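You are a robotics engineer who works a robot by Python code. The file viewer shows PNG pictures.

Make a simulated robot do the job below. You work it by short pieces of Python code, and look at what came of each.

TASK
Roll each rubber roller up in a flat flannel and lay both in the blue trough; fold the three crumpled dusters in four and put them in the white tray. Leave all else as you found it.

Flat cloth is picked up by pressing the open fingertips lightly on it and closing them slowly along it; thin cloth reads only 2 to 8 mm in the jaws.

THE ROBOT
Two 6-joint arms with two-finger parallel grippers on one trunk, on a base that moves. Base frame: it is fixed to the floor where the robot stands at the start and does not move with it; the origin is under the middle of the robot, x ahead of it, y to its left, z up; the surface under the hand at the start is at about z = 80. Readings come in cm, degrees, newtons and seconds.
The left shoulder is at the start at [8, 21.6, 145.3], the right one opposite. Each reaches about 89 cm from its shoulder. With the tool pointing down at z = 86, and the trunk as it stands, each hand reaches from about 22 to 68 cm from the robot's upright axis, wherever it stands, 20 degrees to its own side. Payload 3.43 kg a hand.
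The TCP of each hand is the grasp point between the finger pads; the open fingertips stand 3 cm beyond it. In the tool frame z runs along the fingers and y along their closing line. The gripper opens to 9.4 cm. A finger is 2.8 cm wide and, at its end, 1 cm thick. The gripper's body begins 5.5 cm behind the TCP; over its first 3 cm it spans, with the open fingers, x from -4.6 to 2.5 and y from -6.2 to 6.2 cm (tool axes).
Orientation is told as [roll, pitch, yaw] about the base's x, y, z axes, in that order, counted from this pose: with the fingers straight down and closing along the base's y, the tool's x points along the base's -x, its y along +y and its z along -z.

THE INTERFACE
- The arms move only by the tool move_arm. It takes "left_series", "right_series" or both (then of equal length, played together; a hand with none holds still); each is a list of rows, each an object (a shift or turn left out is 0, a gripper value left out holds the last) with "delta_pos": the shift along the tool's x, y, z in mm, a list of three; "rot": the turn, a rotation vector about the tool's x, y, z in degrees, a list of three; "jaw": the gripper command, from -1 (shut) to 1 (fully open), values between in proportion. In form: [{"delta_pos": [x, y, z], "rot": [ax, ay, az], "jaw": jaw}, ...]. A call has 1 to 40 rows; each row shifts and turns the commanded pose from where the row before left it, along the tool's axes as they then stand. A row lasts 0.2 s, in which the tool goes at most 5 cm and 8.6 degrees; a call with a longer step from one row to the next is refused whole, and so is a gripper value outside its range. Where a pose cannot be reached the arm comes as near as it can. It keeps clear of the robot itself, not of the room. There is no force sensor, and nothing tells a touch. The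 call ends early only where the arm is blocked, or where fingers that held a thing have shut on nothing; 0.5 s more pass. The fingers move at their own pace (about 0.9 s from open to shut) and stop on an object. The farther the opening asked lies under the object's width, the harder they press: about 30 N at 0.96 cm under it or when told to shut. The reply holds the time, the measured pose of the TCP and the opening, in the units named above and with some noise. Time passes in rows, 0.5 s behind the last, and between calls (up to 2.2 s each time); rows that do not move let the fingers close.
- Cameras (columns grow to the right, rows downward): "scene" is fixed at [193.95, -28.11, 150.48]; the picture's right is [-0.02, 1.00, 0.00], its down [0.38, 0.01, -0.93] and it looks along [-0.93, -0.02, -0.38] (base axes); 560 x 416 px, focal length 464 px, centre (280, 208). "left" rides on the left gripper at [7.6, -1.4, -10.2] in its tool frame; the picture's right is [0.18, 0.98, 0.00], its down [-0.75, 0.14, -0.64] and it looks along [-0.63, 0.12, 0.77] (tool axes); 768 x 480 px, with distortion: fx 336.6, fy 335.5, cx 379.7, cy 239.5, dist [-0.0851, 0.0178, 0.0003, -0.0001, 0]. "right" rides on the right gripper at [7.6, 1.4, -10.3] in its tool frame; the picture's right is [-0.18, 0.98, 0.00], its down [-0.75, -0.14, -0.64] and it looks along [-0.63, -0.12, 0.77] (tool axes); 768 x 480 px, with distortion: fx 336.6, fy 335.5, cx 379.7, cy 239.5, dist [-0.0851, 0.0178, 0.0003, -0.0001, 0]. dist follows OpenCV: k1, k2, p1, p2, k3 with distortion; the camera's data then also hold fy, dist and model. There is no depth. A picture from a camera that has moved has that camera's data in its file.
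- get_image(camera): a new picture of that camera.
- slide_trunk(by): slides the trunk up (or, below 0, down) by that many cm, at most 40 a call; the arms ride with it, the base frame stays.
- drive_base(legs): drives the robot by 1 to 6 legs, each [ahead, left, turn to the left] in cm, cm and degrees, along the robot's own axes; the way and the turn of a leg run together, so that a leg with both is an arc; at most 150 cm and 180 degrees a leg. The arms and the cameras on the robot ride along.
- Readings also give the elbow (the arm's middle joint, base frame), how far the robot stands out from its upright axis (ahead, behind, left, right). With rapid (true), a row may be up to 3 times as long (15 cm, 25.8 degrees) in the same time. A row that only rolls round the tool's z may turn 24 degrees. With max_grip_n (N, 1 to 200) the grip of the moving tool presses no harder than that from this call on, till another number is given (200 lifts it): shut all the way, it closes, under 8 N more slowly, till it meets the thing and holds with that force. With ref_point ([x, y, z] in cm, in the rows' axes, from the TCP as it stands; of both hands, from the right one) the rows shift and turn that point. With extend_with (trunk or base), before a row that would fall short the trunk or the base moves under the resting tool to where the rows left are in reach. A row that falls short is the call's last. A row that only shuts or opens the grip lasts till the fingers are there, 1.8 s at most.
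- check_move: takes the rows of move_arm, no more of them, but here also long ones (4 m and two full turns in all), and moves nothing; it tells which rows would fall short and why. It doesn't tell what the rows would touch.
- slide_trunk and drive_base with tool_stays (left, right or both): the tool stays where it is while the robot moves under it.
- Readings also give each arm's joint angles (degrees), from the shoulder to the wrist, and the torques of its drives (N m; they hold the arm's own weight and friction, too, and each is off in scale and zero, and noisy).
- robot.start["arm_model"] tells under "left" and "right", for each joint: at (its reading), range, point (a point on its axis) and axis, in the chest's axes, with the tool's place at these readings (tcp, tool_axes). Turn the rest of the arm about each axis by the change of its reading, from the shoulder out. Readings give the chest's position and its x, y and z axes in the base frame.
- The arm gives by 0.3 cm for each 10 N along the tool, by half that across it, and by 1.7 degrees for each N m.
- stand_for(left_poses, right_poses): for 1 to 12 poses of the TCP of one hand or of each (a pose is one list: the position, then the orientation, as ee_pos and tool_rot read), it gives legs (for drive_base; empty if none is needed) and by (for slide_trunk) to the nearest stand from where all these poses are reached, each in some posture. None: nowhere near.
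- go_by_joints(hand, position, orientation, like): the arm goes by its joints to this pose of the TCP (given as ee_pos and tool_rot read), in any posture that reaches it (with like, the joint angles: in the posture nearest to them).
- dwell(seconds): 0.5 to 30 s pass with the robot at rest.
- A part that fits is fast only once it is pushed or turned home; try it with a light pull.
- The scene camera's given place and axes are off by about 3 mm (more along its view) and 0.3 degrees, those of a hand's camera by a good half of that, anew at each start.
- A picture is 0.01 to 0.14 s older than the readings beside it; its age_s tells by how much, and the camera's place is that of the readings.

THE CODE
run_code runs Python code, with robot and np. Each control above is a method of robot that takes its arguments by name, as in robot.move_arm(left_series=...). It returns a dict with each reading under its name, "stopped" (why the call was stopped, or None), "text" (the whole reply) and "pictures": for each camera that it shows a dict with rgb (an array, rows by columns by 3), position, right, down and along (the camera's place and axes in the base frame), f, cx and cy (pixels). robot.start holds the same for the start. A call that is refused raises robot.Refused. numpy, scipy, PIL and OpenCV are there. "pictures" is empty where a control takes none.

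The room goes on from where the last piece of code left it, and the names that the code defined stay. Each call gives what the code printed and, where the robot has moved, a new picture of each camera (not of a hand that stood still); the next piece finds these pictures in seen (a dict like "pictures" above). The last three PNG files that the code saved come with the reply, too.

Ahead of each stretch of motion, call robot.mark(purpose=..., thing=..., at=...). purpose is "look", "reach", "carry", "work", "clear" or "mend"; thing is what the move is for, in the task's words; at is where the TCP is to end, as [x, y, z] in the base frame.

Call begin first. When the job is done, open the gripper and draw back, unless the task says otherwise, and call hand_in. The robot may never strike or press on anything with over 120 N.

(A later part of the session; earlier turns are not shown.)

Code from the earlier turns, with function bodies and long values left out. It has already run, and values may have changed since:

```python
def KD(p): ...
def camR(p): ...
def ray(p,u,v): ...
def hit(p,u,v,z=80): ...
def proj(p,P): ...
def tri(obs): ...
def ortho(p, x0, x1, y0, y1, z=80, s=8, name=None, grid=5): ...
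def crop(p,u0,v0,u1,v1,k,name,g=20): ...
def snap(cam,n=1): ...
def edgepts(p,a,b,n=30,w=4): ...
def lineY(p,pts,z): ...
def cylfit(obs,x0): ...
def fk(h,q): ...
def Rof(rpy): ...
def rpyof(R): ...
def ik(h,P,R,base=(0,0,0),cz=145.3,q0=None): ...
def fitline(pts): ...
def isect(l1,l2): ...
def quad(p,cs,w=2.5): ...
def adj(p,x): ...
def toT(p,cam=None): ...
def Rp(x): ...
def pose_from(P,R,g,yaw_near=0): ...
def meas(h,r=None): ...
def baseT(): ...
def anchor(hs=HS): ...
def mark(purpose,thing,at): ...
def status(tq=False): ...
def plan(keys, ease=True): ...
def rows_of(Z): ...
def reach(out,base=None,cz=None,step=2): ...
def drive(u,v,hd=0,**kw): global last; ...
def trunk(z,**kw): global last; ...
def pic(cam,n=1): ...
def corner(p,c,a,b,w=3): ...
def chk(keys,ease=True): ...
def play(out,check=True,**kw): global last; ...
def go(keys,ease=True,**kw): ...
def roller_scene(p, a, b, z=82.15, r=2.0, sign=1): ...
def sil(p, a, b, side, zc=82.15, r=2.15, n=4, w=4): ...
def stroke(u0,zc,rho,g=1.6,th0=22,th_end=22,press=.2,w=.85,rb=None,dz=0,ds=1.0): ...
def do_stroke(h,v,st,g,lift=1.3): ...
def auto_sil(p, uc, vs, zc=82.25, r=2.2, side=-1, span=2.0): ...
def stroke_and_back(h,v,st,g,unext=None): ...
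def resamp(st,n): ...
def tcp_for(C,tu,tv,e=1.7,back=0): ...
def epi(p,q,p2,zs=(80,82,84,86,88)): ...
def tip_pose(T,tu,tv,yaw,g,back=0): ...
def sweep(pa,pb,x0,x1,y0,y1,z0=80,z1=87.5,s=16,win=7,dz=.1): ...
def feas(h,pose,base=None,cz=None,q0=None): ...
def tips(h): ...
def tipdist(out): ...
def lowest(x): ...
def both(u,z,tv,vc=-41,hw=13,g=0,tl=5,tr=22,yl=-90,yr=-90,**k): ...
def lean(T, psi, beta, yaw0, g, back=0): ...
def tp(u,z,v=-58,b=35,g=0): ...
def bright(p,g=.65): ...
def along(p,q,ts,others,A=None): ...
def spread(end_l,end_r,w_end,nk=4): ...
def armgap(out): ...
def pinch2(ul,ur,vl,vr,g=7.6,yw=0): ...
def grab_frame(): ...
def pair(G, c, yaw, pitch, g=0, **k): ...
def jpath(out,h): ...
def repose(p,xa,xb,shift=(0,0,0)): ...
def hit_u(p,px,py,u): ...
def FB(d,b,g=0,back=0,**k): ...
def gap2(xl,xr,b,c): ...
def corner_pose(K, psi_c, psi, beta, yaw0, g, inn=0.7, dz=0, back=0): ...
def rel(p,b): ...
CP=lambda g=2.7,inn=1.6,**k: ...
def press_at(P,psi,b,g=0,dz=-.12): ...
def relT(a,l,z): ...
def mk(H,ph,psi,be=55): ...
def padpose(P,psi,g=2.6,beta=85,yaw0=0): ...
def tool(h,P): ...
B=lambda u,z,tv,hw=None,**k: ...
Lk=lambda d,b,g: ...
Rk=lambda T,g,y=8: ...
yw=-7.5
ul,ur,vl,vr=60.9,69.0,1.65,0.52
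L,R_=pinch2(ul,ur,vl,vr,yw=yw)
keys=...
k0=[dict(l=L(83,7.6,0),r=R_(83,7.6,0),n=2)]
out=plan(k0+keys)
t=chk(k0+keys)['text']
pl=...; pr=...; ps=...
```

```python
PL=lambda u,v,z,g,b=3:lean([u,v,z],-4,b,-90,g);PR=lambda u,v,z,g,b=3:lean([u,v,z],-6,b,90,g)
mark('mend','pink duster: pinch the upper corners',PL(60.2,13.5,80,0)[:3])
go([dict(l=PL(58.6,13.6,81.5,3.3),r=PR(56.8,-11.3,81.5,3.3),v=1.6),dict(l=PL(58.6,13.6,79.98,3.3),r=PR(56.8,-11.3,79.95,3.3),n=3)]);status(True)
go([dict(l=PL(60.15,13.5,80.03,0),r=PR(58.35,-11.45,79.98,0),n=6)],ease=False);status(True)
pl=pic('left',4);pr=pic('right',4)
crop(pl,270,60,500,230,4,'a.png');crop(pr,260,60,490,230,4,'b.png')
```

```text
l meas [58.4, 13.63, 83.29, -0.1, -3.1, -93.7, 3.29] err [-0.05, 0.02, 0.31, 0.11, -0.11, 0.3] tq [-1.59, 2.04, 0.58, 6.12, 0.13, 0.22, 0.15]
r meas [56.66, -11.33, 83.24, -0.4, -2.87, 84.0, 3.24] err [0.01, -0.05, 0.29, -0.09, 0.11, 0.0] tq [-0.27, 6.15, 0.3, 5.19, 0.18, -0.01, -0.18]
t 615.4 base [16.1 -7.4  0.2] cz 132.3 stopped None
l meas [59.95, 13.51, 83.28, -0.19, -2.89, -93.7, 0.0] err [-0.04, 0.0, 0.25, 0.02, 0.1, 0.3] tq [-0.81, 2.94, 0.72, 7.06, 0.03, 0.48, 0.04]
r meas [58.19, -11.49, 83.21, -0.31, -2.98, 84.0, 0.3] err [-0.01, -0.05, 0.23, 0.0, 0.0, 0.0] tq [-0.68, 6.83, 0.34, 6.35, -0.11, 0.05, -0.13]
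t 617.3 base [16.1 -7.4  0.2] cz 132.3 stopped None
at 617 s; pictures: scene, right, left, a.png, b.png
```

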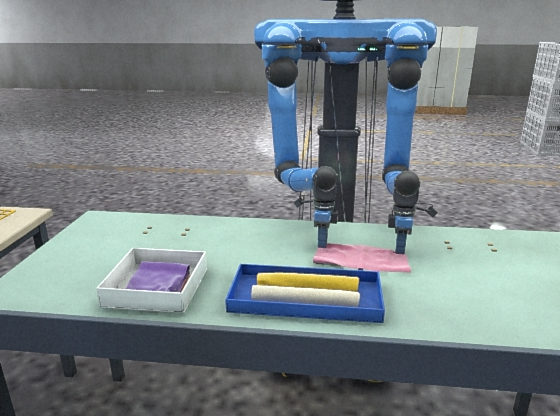

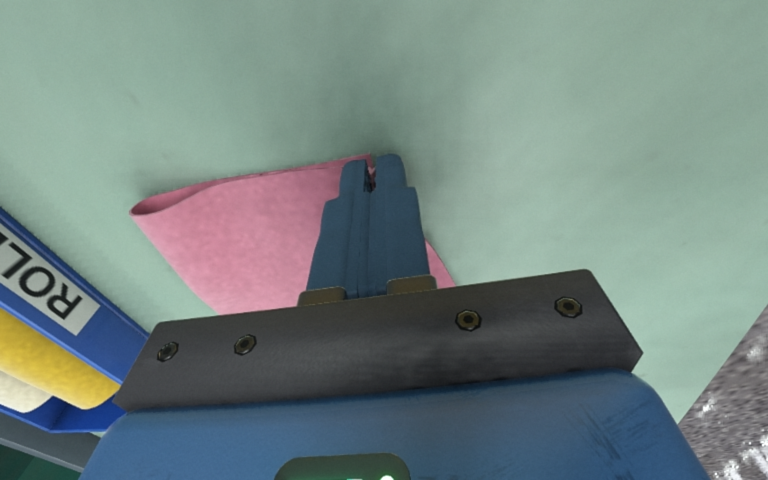

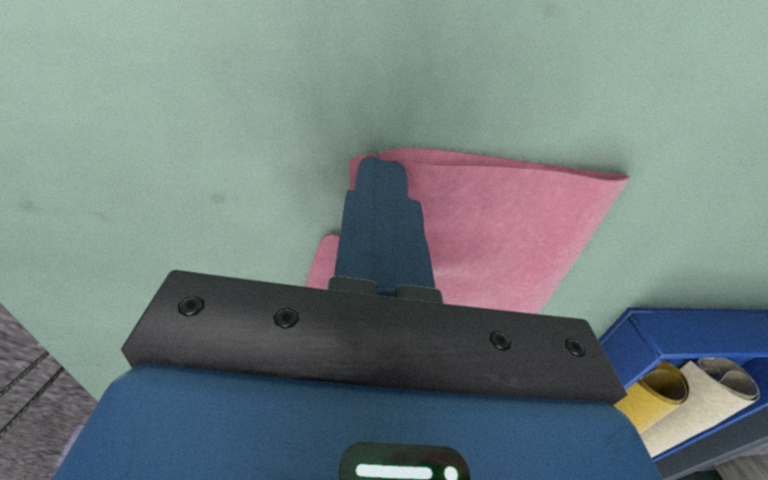

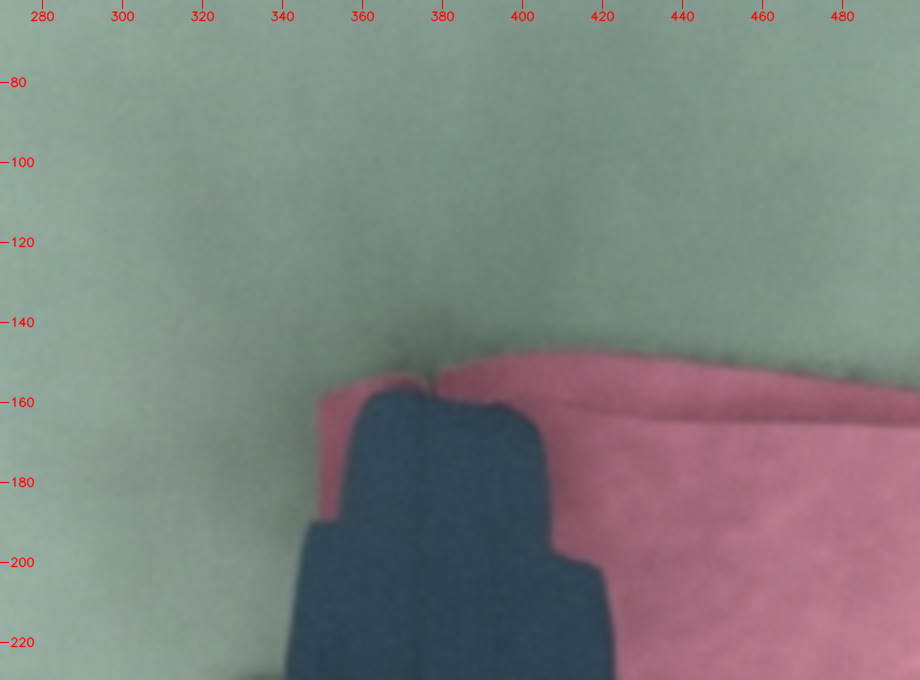

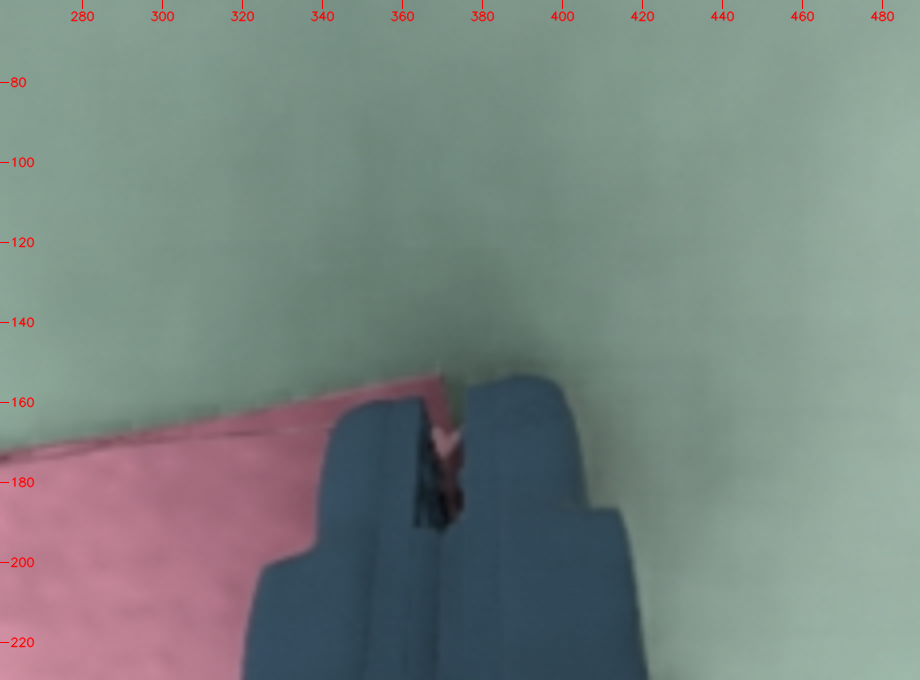

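```python
keys=[dict(l=PL(60.15,13.5,81.2,0),n=1),dict(l=lean([58.6,12.5,84],-4,3,-50,3.3),v=2)]
go(keys);status()
pl=pic('left',5);ps=pic('scene',4)
ortho(pl,52,78,-4,20,80.25,38,'b.png',2);crop(ps,300,200,460,290,6,'c.png',g=10)
```

```text
l meas [58.44, 12.49, 86.87, -0.13, -2.7, -53.67, 3.32] err [-0.0, -0.03, -0.13, 0.08, 0.29, 0.33]
r meas [58.23, -11.47, 83.2, -0.31, -2.98, 84.0, 0.3] err [0.03, -0.04, 0.22, 0.0, 0.0, 0.0]
t 619.4 base [16.2 -7.4  0.2] cz 132.3 stopped None
at 619 s; pictures: scene, left, b.png, c.png
```

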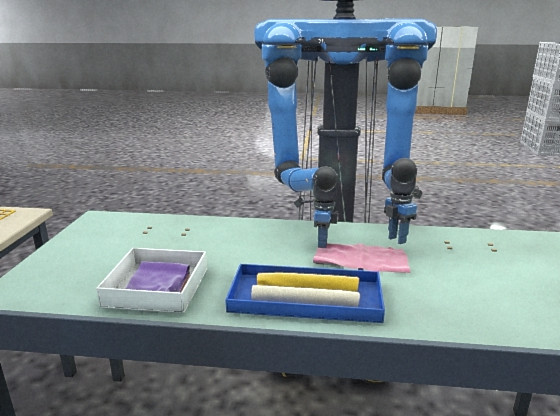

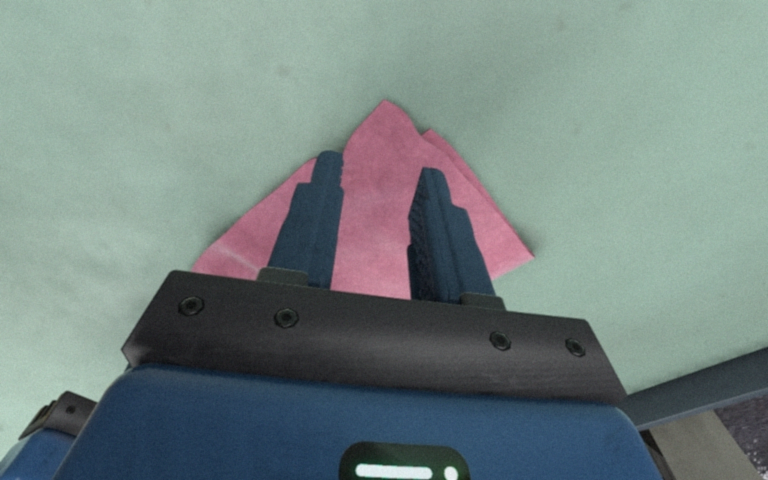

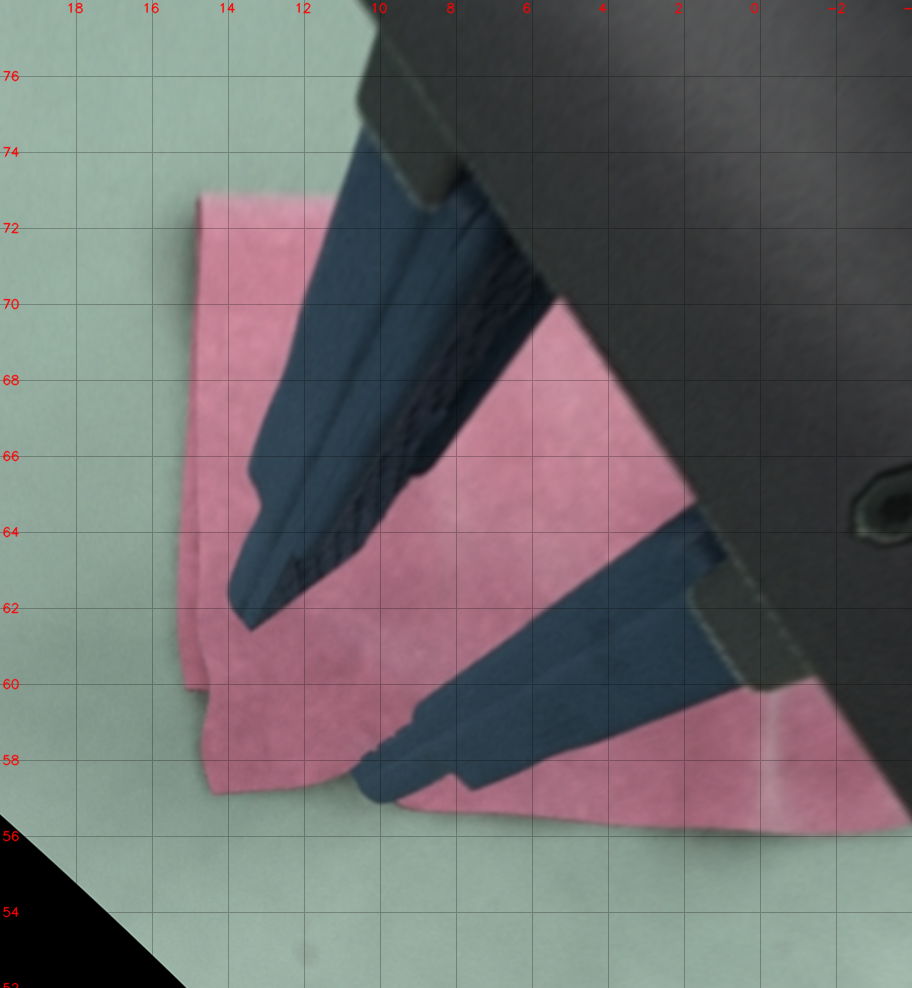

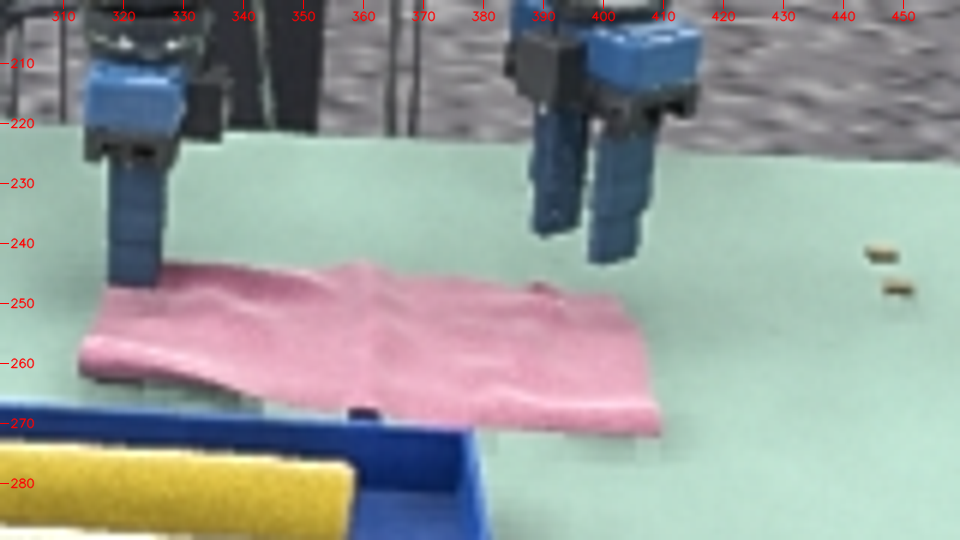

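```python
QL=lambda u,v,z,g,b=0:lean([u,v,z],0,b,-3,g)
go([dict(l=QL(57.8,11.6,81.5,3.6),v=1.6),dict(l=QL(57.8,11.6,79.9,3.6),n=3)]);status(True)
go([dict(l=QL(57.8,10.65,79.93,0),n=6)],ease=False);status(True)
pl=pic('left',4)
crop(pl,270,60,500,230,4,'a.png')
```

```text
l meas [57.78, 11.6, 83.24, -0.0, -0.1, -2.8, 3.62] err [-0.02, -0.0, 0.34, -0.0, -0.1, 0.2] tq [-1.18, 2.03, 0.19, 5.41, 0.11, 0.41, 0.08]
r meas [58.2, -11.48, 83.21, -0.32, -3.08, 84.0, 0.3] err [0.0, -0.04, 0.23, -0.01, -0.1, 0.0] tq [-0.37, 6.96, 0.36, 5.92, -0.03, -0.06, -0.15]
t 622.0 base [16.2 -7.4  0.2] cz 132.3 stopped None
l meas [57.84, 10.6, 83.25, -0.0, -0.1, -2.7, 0.43] err [0.04, -0.05, 0.32, -0.0, -0.1, 0.3] tq [-1.37, 1.75, 0.17, 6.62, 0.32, 0.2, 0.07]
r meas [58.2, -11.48, 83.21, -0.32, -3.08, 84.0, 0.3] err [0.0, -0.04, 0.23, -0.01, -0.1, 0.0] tq [-0.48, 6.97, 0.36, 5.99, -0.02, -0.05, -0.16]
t 623.7 base [16.2 -7.4  0.2] cz 132.3 stopped None
at 624 s; pictures: scene, left, a.png
```

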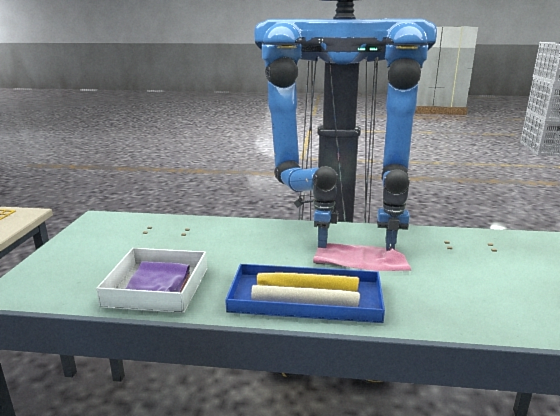

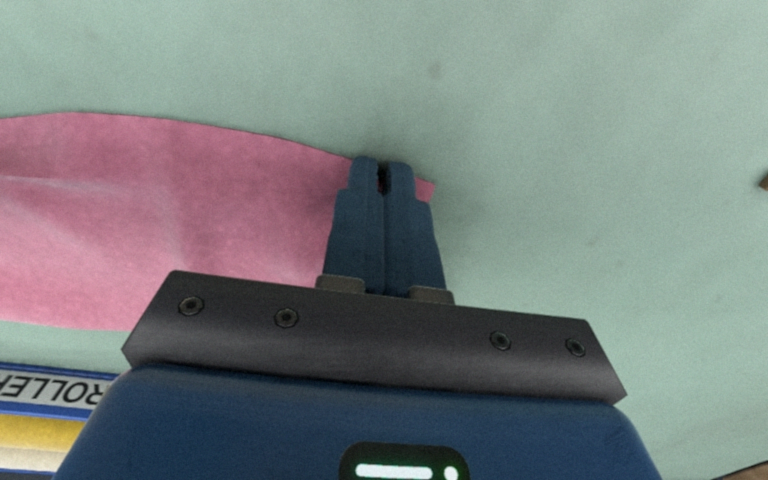

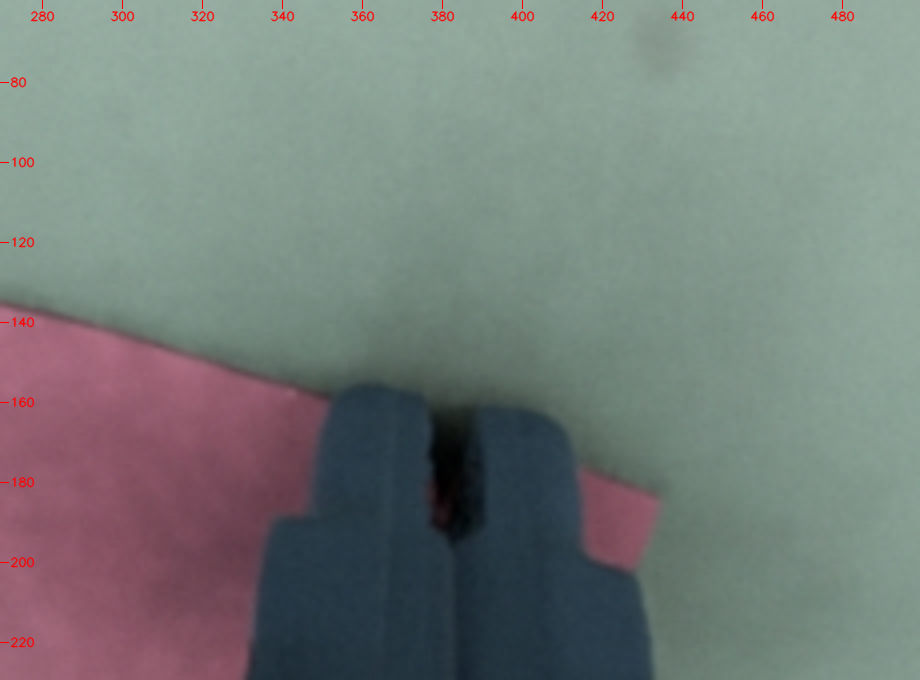

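```python
KL=lambda u,v,z,b,g=0:lean([u,v,z],-4,b,1,g);KR=lambda u,v,z,b,g=0:lean([u,v,z],-6,b,90,g)
keys=[dict(l=KL(58.5,10.6,81.3,1),r=KR(58.9,-11.45,81.1,4),n=1),
      dict(l=KL(61.2,10.5,84.5,8),r=KR(61.4,-11.5,83.3,8),v=1.8),
      dict(l=KL(66.5,10.4,90.3,22),r=KR(66.5,-11.7,88.5,20),v=2),
      dict(l=KL(73.8,10.2,96,32),r=KR(73.3,-12,93.7,30),v=2)]
out=plan(keys);print(armgap(out),tipdist(out).round(1));t=chk(keys)['text'];print(t)
if 'every row' in t:
    mark('mend','pink duster: re-lay the upper layer evenly',keys[-1]['l'][:3])
    go(keys);status(True)
    pl=pic('left',4);pr=pic('right',4);ps=pic('scene',4)
    ortho(pr,50,80,-18,24,80.2,24,'a.png',2);ortho(pl,50,80,-18,24,80.2,24,'b.png',2);crop(ps,300,190,460,290,6,'c.png',g=10)
```

```text
[11.0, 10.9, 10.9, 10.9, 10.9, 10.9, 11.1, 11.0] [22.1 22.1 22.  22.  22.  22.1 22.1 22.1 22.2 22.2 22.2 22.3 22.3 22.3]
every row is in reach
l meas [72.29, 10.34, 98.37, -2.27, -31.63, -2.66, 0.3] err [0.08, 0.03, -0.17, -0.04, 0.29, 0.34] tq [-0.43, 7.67, 0.77, 9.57, 0.06, 1.04, 0.06]
r meas [71.85, -11.9, 96.28, -2.91, -29.96, 84.05, 0.3] err [0.04, -0.06, -0.02, 0.22, -0.12, 0.05] tq [-0.5, 12.32, 0.29, 7.5, -0.31, 0.6, -0.16]
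t 626.8 base [16.3 -7.4  0.2] cz 132.3 stopped None
at 627 s; pictures: scene, right, left, a.png, b.png, c.png
```

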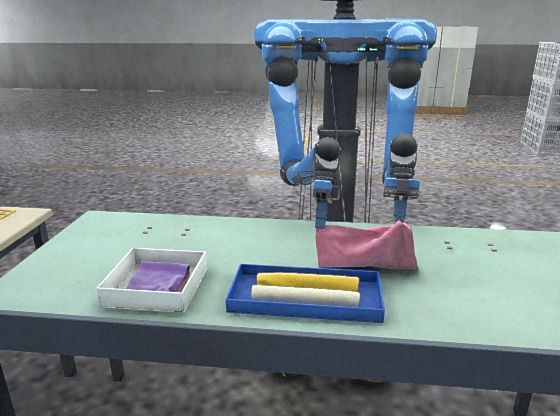

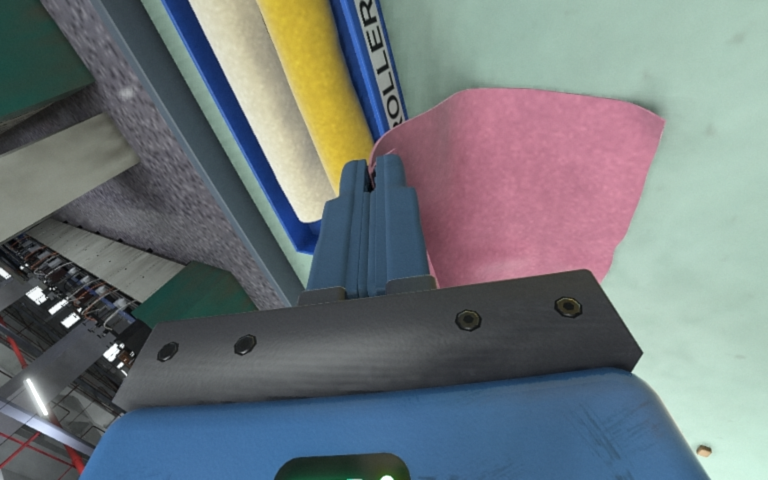

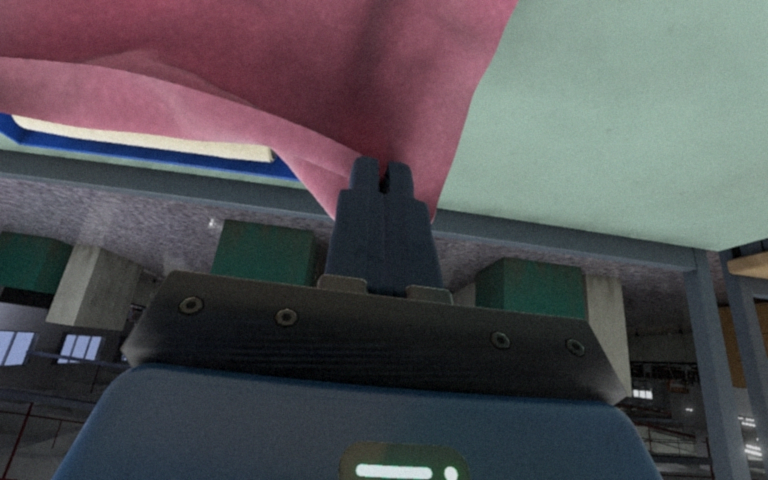

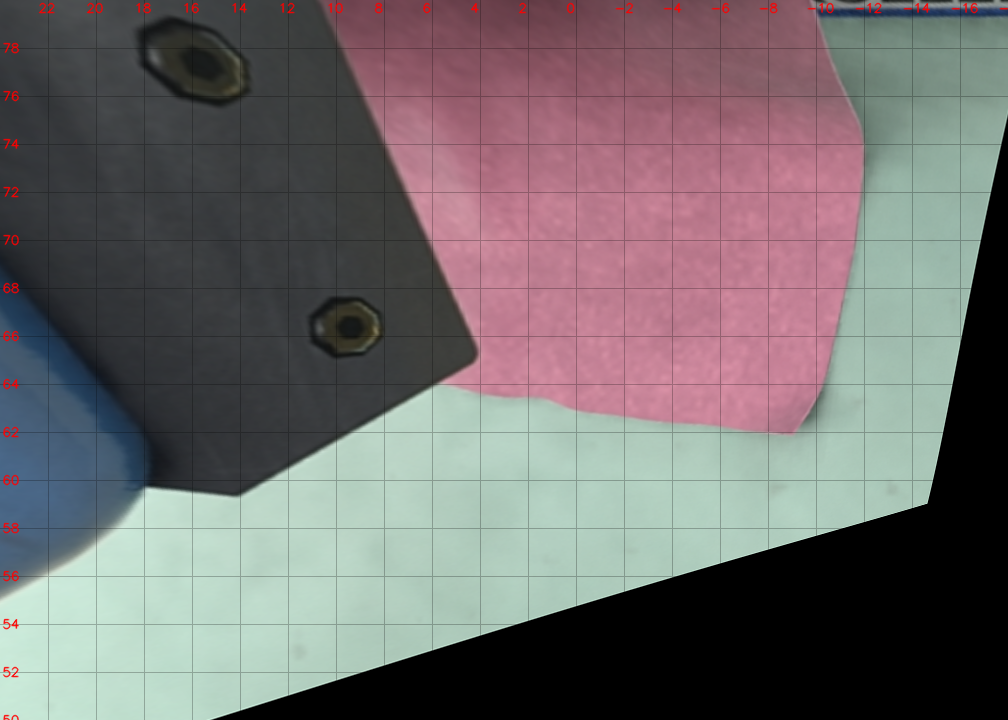

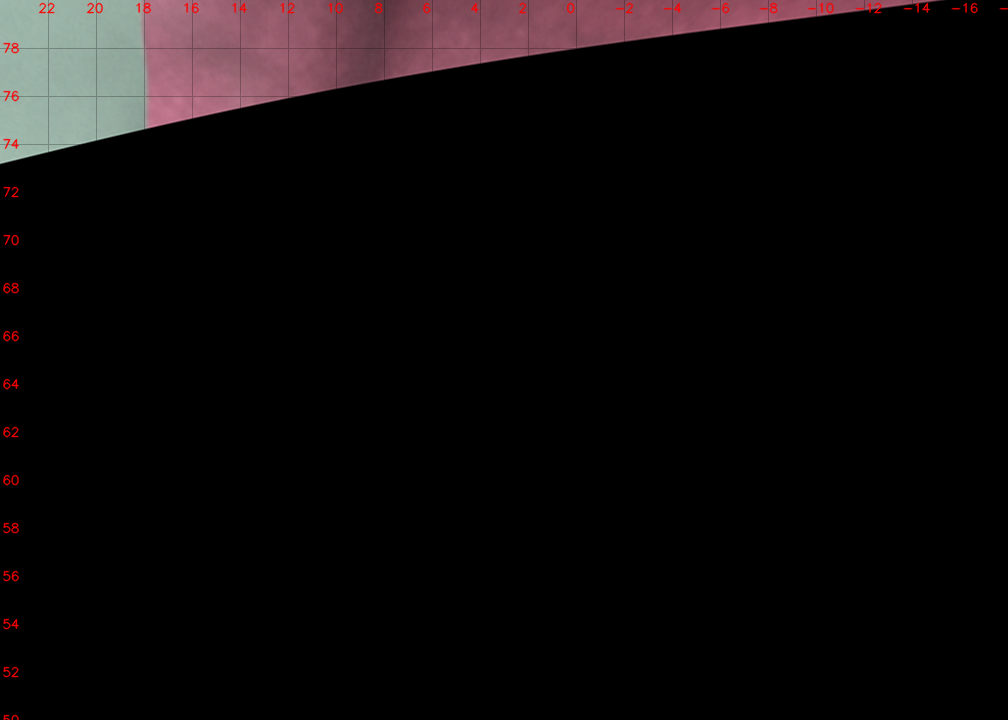

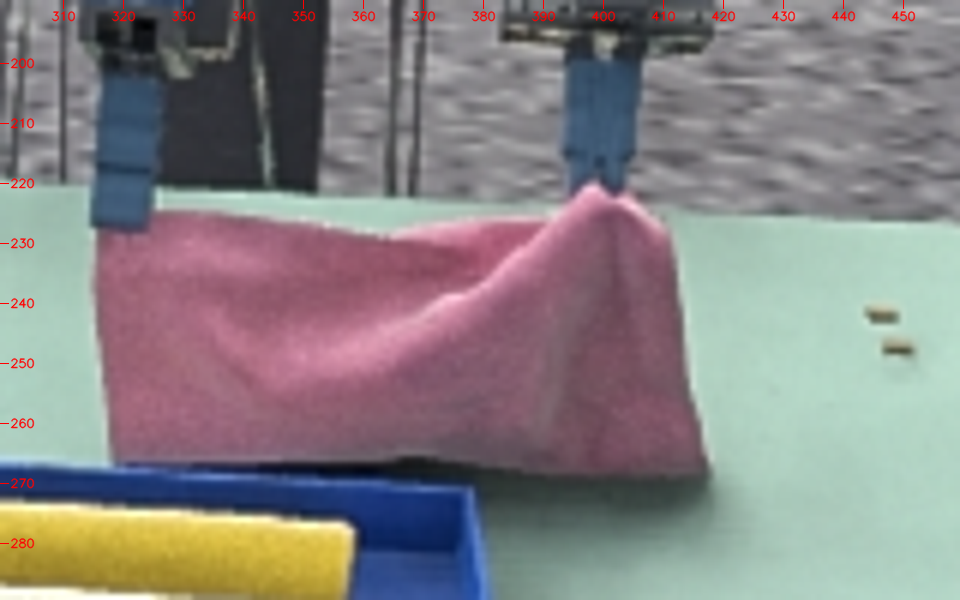

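```python
KL=lambda u,v,z,b,g=0:lean([u,v,z],-8,b,0,g);KR=lambda u,v,z,b,g=0:lean([u,v,z],-8,b,90,g)
keys=[dict(l=KL(74,11.6,89.8,12),r=KR(73,-10.6,88.2,18),v=1.6),
      dict(l=KL(70.3,12.4,85.5,2),r=KR(69.5,-9.8,84.5,8),v=1.6)]
out=plan(keys);print(armgap(out),tipdist(out).round(1));t=chk(keys)['text'];print(t)
if 'every row' in t:
    go(keys);status(True)
    pl=pic('left',4);pr=pic('right',4);ps=pic('scene',4)
    ortho(pr,54,84,-18,24,80.2,24,'a.png',2);ortho(pl,54,84,-18,24,80.2,24,'b.png',2);crop(ps,300,190,460,290,6,'c.png',g=10)
```

```text
[11.0, 11.1, 11.3, 11.3, 11.2] [22.3 22.3 22.3 22.3 22.3 22.3 22.3 22.2 22.2]
every row is in reach
l meas [70.24, 12.41, 88.34, -0.44, -1.76, -7.8, 0.3] err [0.04, -0.01, -0.16, -0.16, 0.22, 0.2] tq [-0.51, 8.94, 0.59, 9.4, 0.1, 0.09, 0.07]
r meas [69.13, -9.79, 87.46, -1.13, -7.92, 81.9, 0.3] err [0.05, -0.05, -0.01, -0.01, 0.0, -0.1] tq [0.01, 14.76, 0.38, 7.36, -0.08, 0.05, -0.17]
t 629.3 base [16.3 -7.4  0.2] cz 132.3 stopped None
at 630 s; pictures: scene, right, left, a.png, b.png, c.png
```

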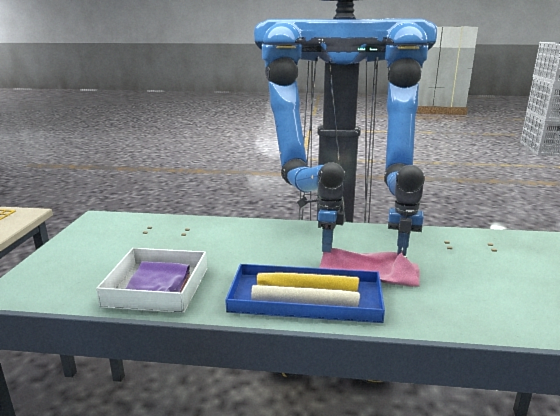

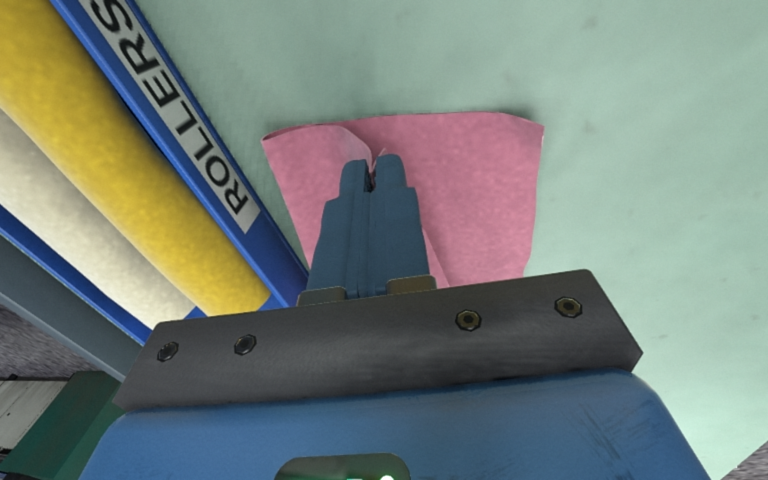

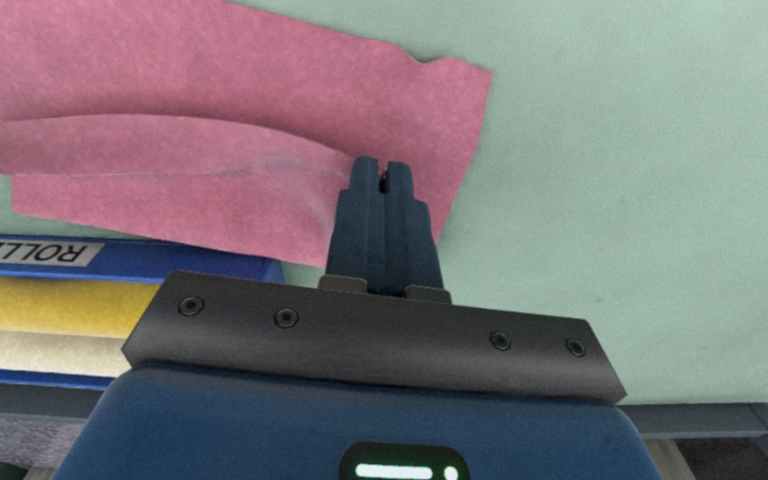

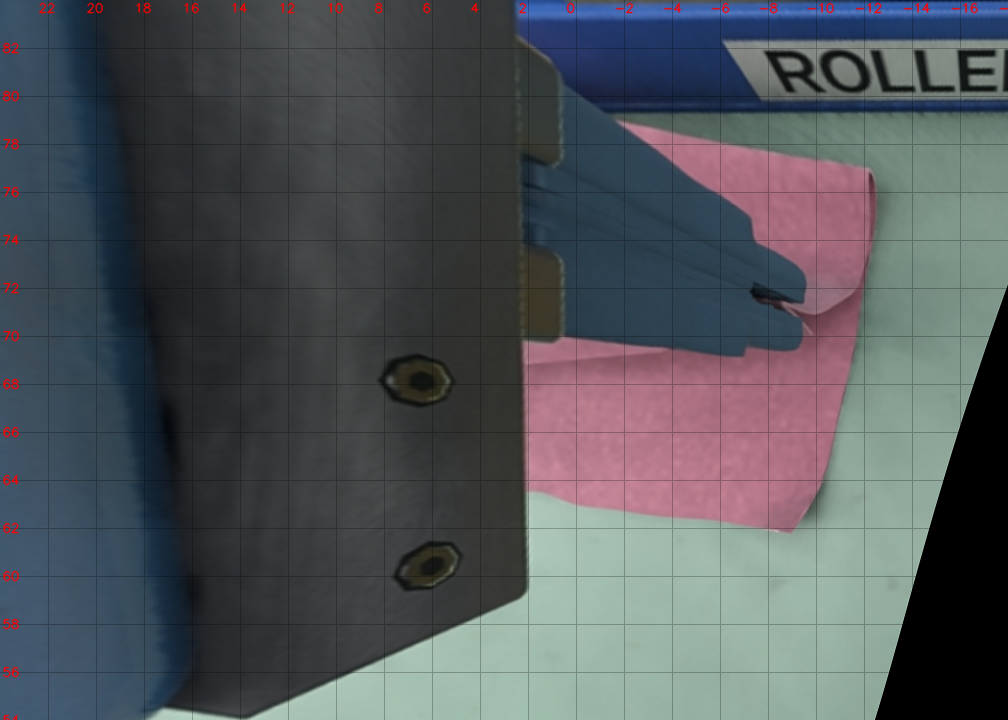

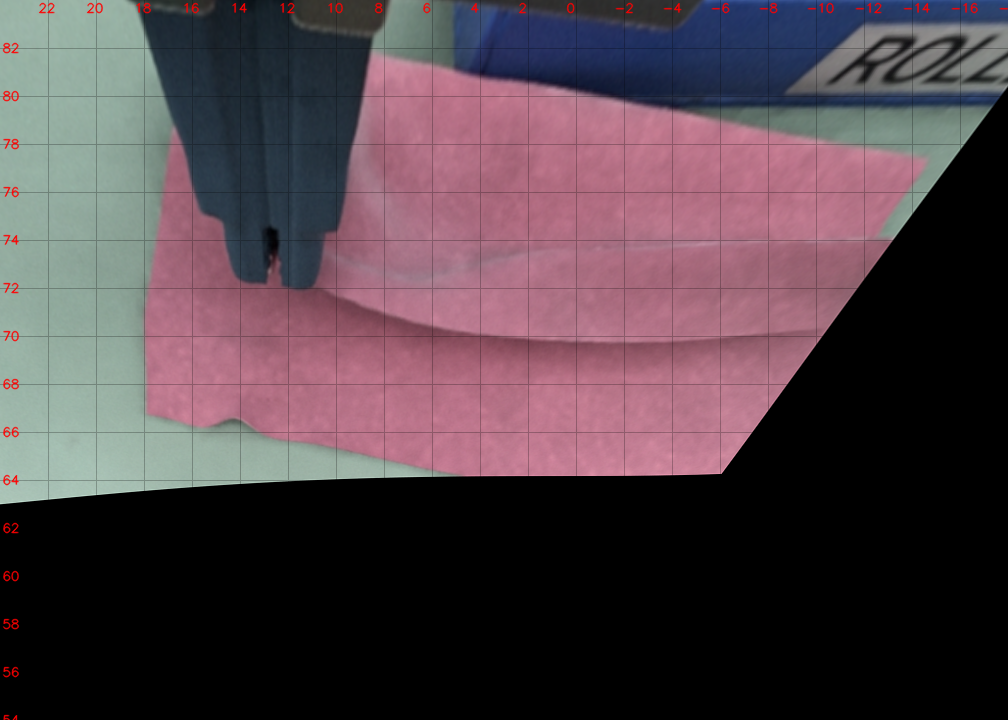

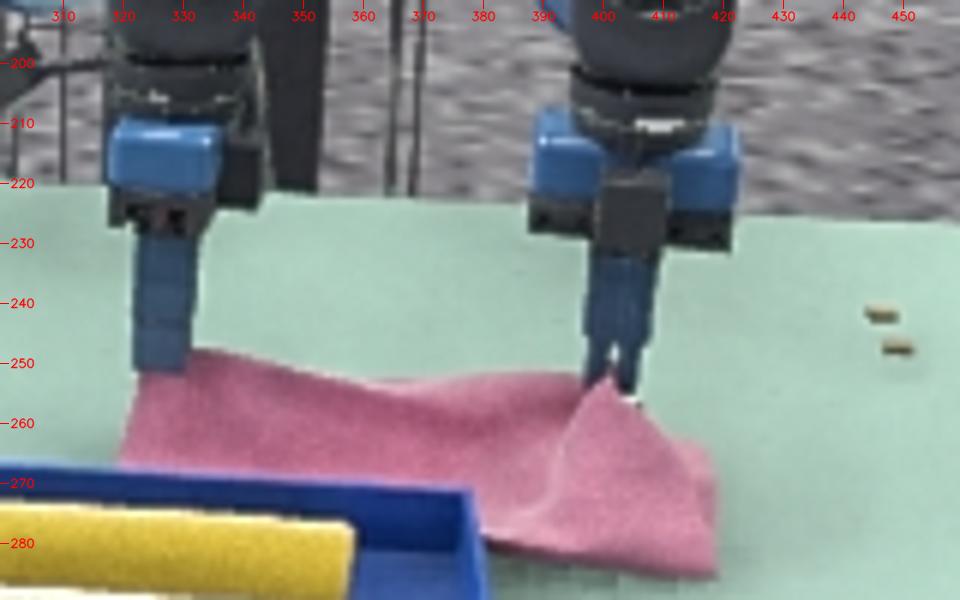

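```python
KL=lambda u,v,z,b,g=0:lean([u,v,z],-10,b,0,g);KR=lambda u,v,z,b,g=0:lean([u,v,z],-10,b,90,g)
keys=[dict(l=KL(68.0,12.9,82.4,0),r=KR(66.8,-9.4,82.1,4),v=1.5),
      dict(l=KL(66.6,13.1,81.0,0),r=KR(65.3,-9.2,81.0,2),n=2),
      dict(l=KL(66.6,13.1,80.22,0),r=KR(65.45,-9.2,80.22,1),n=2)]
out=plan(keys);print(tipdist(out).round(1))
go(keys);status(True)
pl=pic('left',4);pr=pic('right',4);ps=pic('scene',4)
ortho(pr,54,84,-18,24,80.3,24,'a.png',2);ortho(pl,54,84,-18,24,80.3,24,'b.png',2);crop(ps,300,190,460,290,6,'c.png',g=10)
```

```text
[22.2 22.3 22.3 22.3 22.3 22.3 22.3 22.3]
l meas [66.54, 13.07, 83.34, -0.18, 0.13, -9.6, 0.3] err [-0.06, -0.03, 0.12, -0.18, 0.13, 0.4] tq [-0.86, 5.46, 0.33, 7.91, 0.1, -0.13, 0.07]
r meas [65.35, -9.25, 83.32, -0.01, -1.22, 80.1, 0.3] err [-0.05, -0.05, 0.1, 0.16, -0.23, 0.1] tq [-0.59, 11.81, 0.36, 6.45, -0.13, -0.17, -0.12]
t 631.4 base [16.2 -7.4  0.2] cz 132.3 stopped None
at 631 s; pictures: scene, right, left, a.png, b.png, c.png
```

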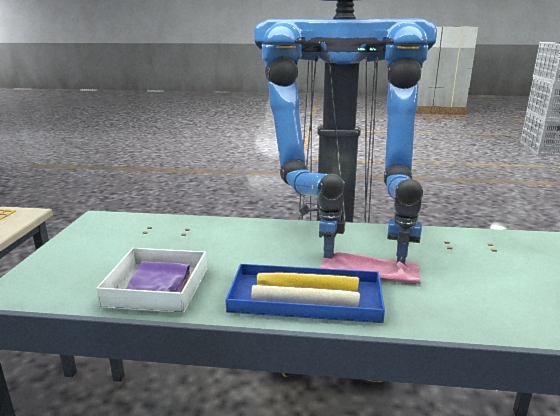

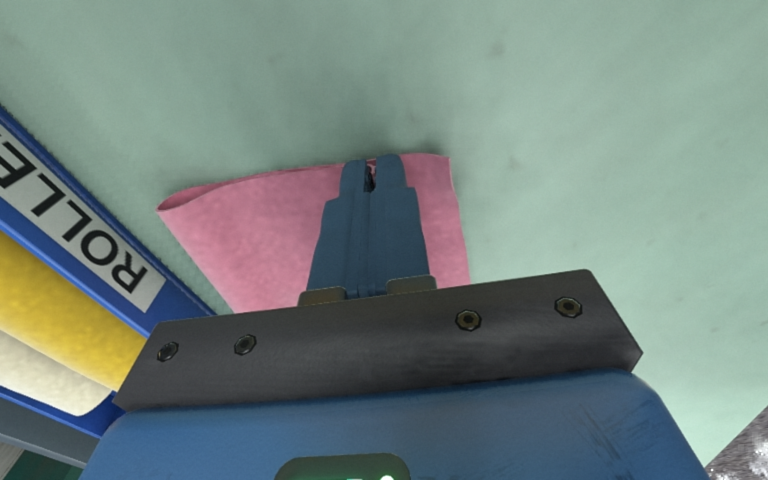

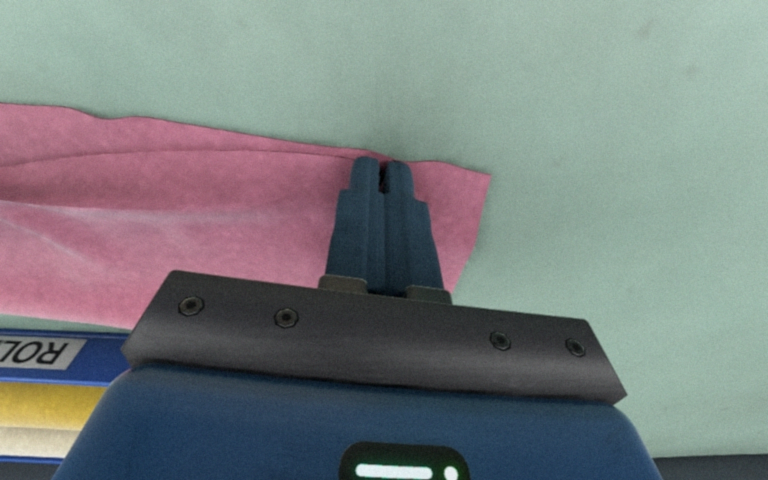

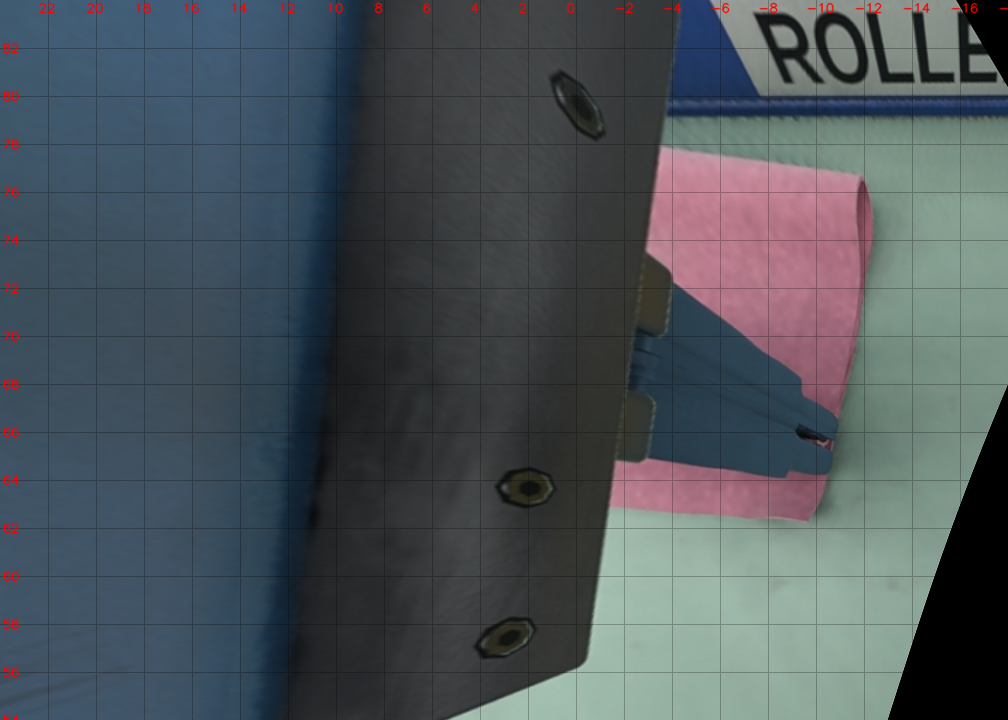

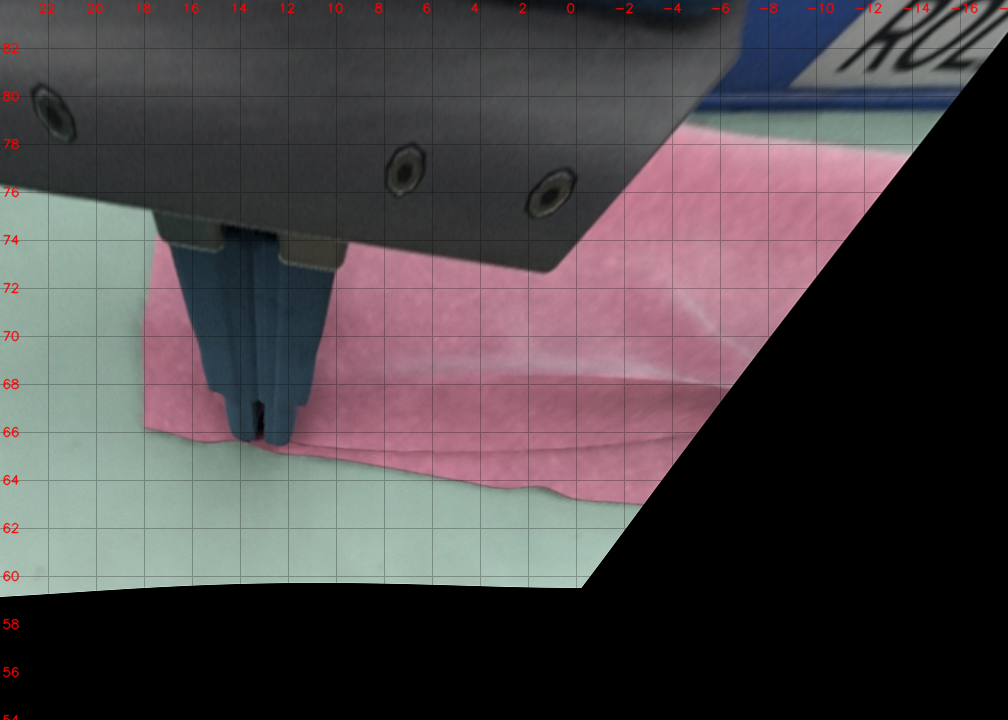

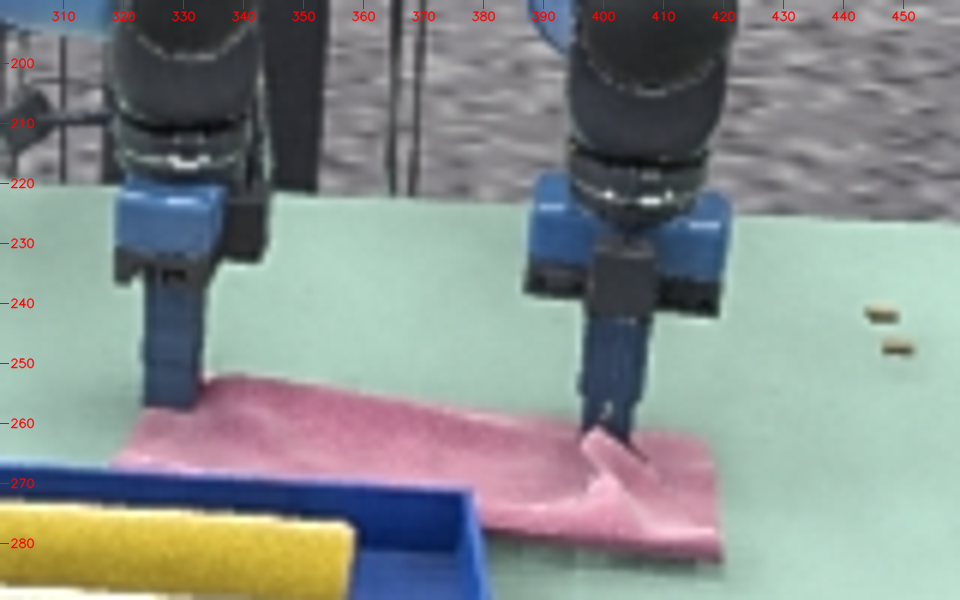

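```python
pl=pic('left',10);ps=pic('scene',10)
q=dict(pl);q['rgb']=(255*(pl['rgb']/255.)**.7).astype(np.uint8)
crop(q,320,130,500,300,6,'a.png',g=10);crop(ps,380,240,430,295,16,'c.png',g=5)
```

```text
at 631 s; pictures: a.png, c.png
```

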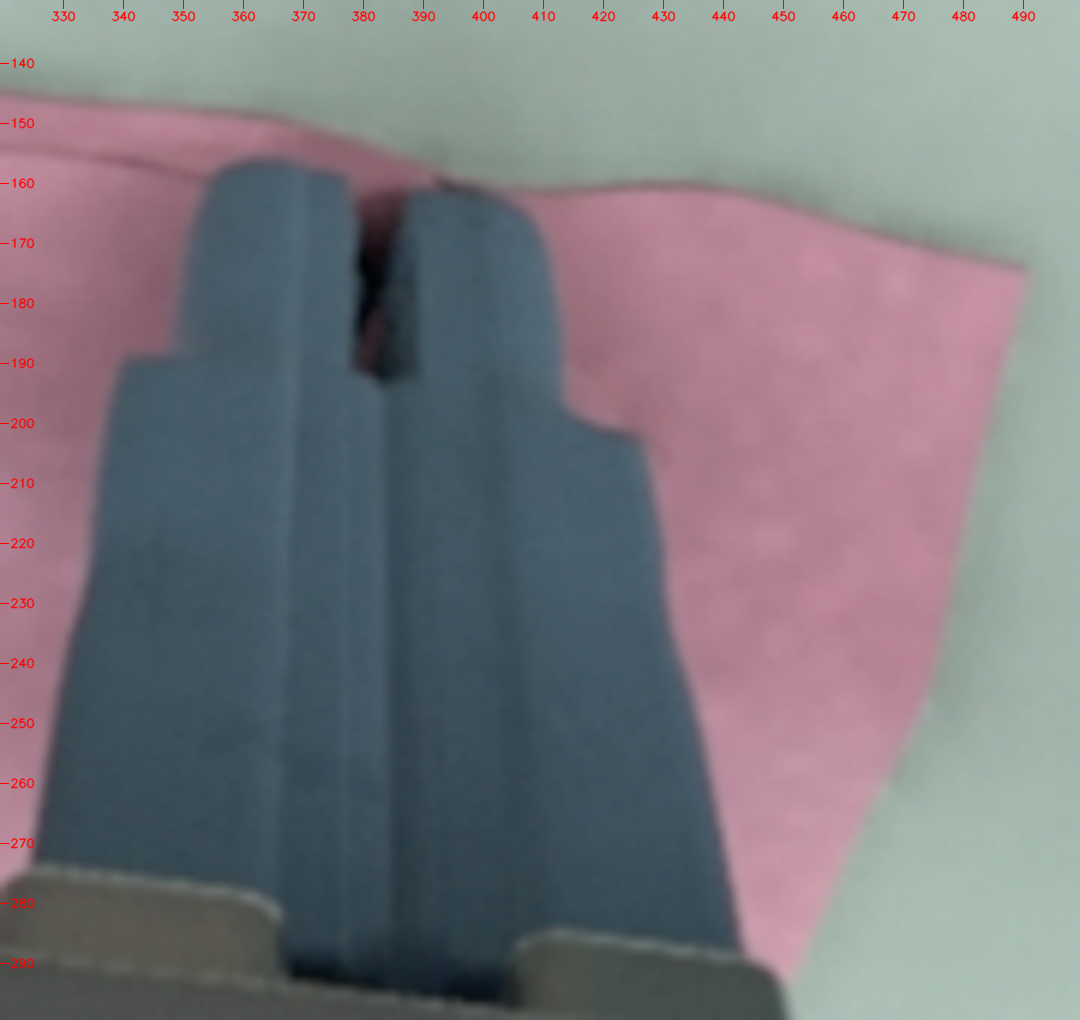

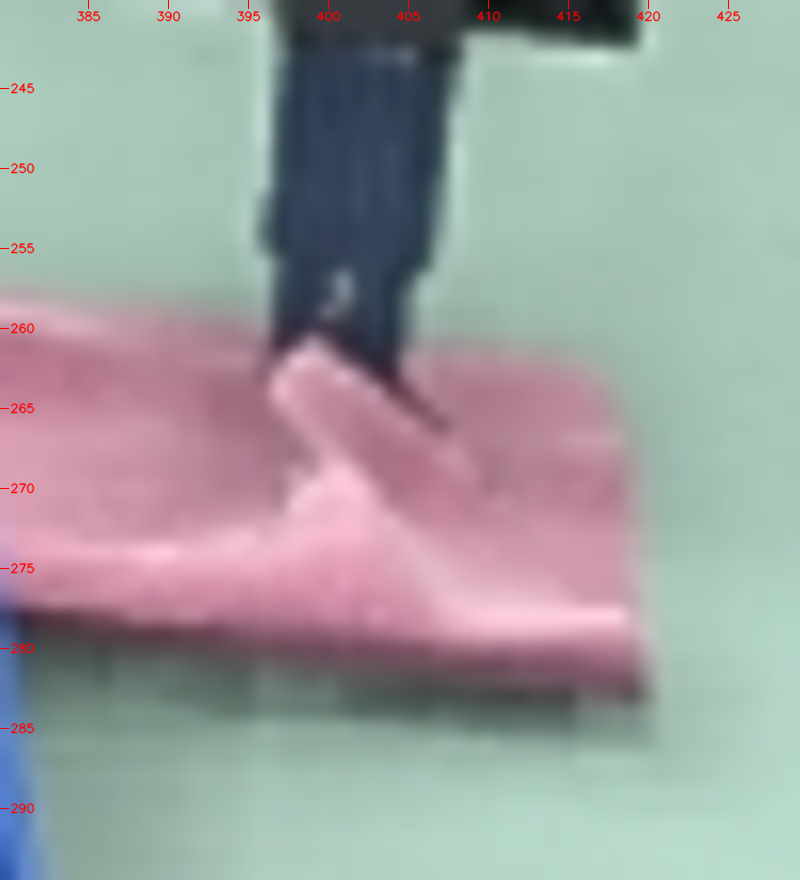

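```python
mark('clear','pink duster',[66,12,88])
go([dict(l=KL(66.8,14.4,80.25,0,3.5),r=KR(63.9,-8.95,80.25,1,3.4),n=6)],ease=False)
go([dict(l=KL(66.8,14.4,82,0,3.5),r=KR(63.9,-8.95,82,1,3.4),n=2),dict(l=lean([66,13,85.5],-10,6,0,5.5),r=lean([66,-8,85.5],-10,4,100,5.5),n=2)]);status(True)
pl=pic('left',6);pr=pic('right',4);ps=pic('scene',6)
ortho(pr,54,84,-18,24,80.3,24,'a.png',2);ortho(pl,54,84,-18,24,80.3,24,'b.png',2);crop(ps,300,190,460,290,6,'c.png',g=10)
```

```text
l meas [65.73, 13.06, 88.37, -0.84, -5.54, -9.6, 5.45] err [0.04, 0.01, -0.11, 0.21, 0.37, 0.4] tq [-0.24, 6.94, 0.47, 9.35, 0.13, 0.25, 0.08]
r meas [65.83, -7.98, 88.46, -0.69, -3.9, 90.12, 5.48] err [0.03, -0.02, -0.03, 0.0, 0.04, 0.12] tq [-0.59, 13.29, 0.27, 7.4, -0.09, 0.13, -0.12]
t 634.4 base [16.3 -7.4  0.2] cz 132.3 stopped None
at 634 s; pictures: scene, right, left, a.png, b.png, c.png
```

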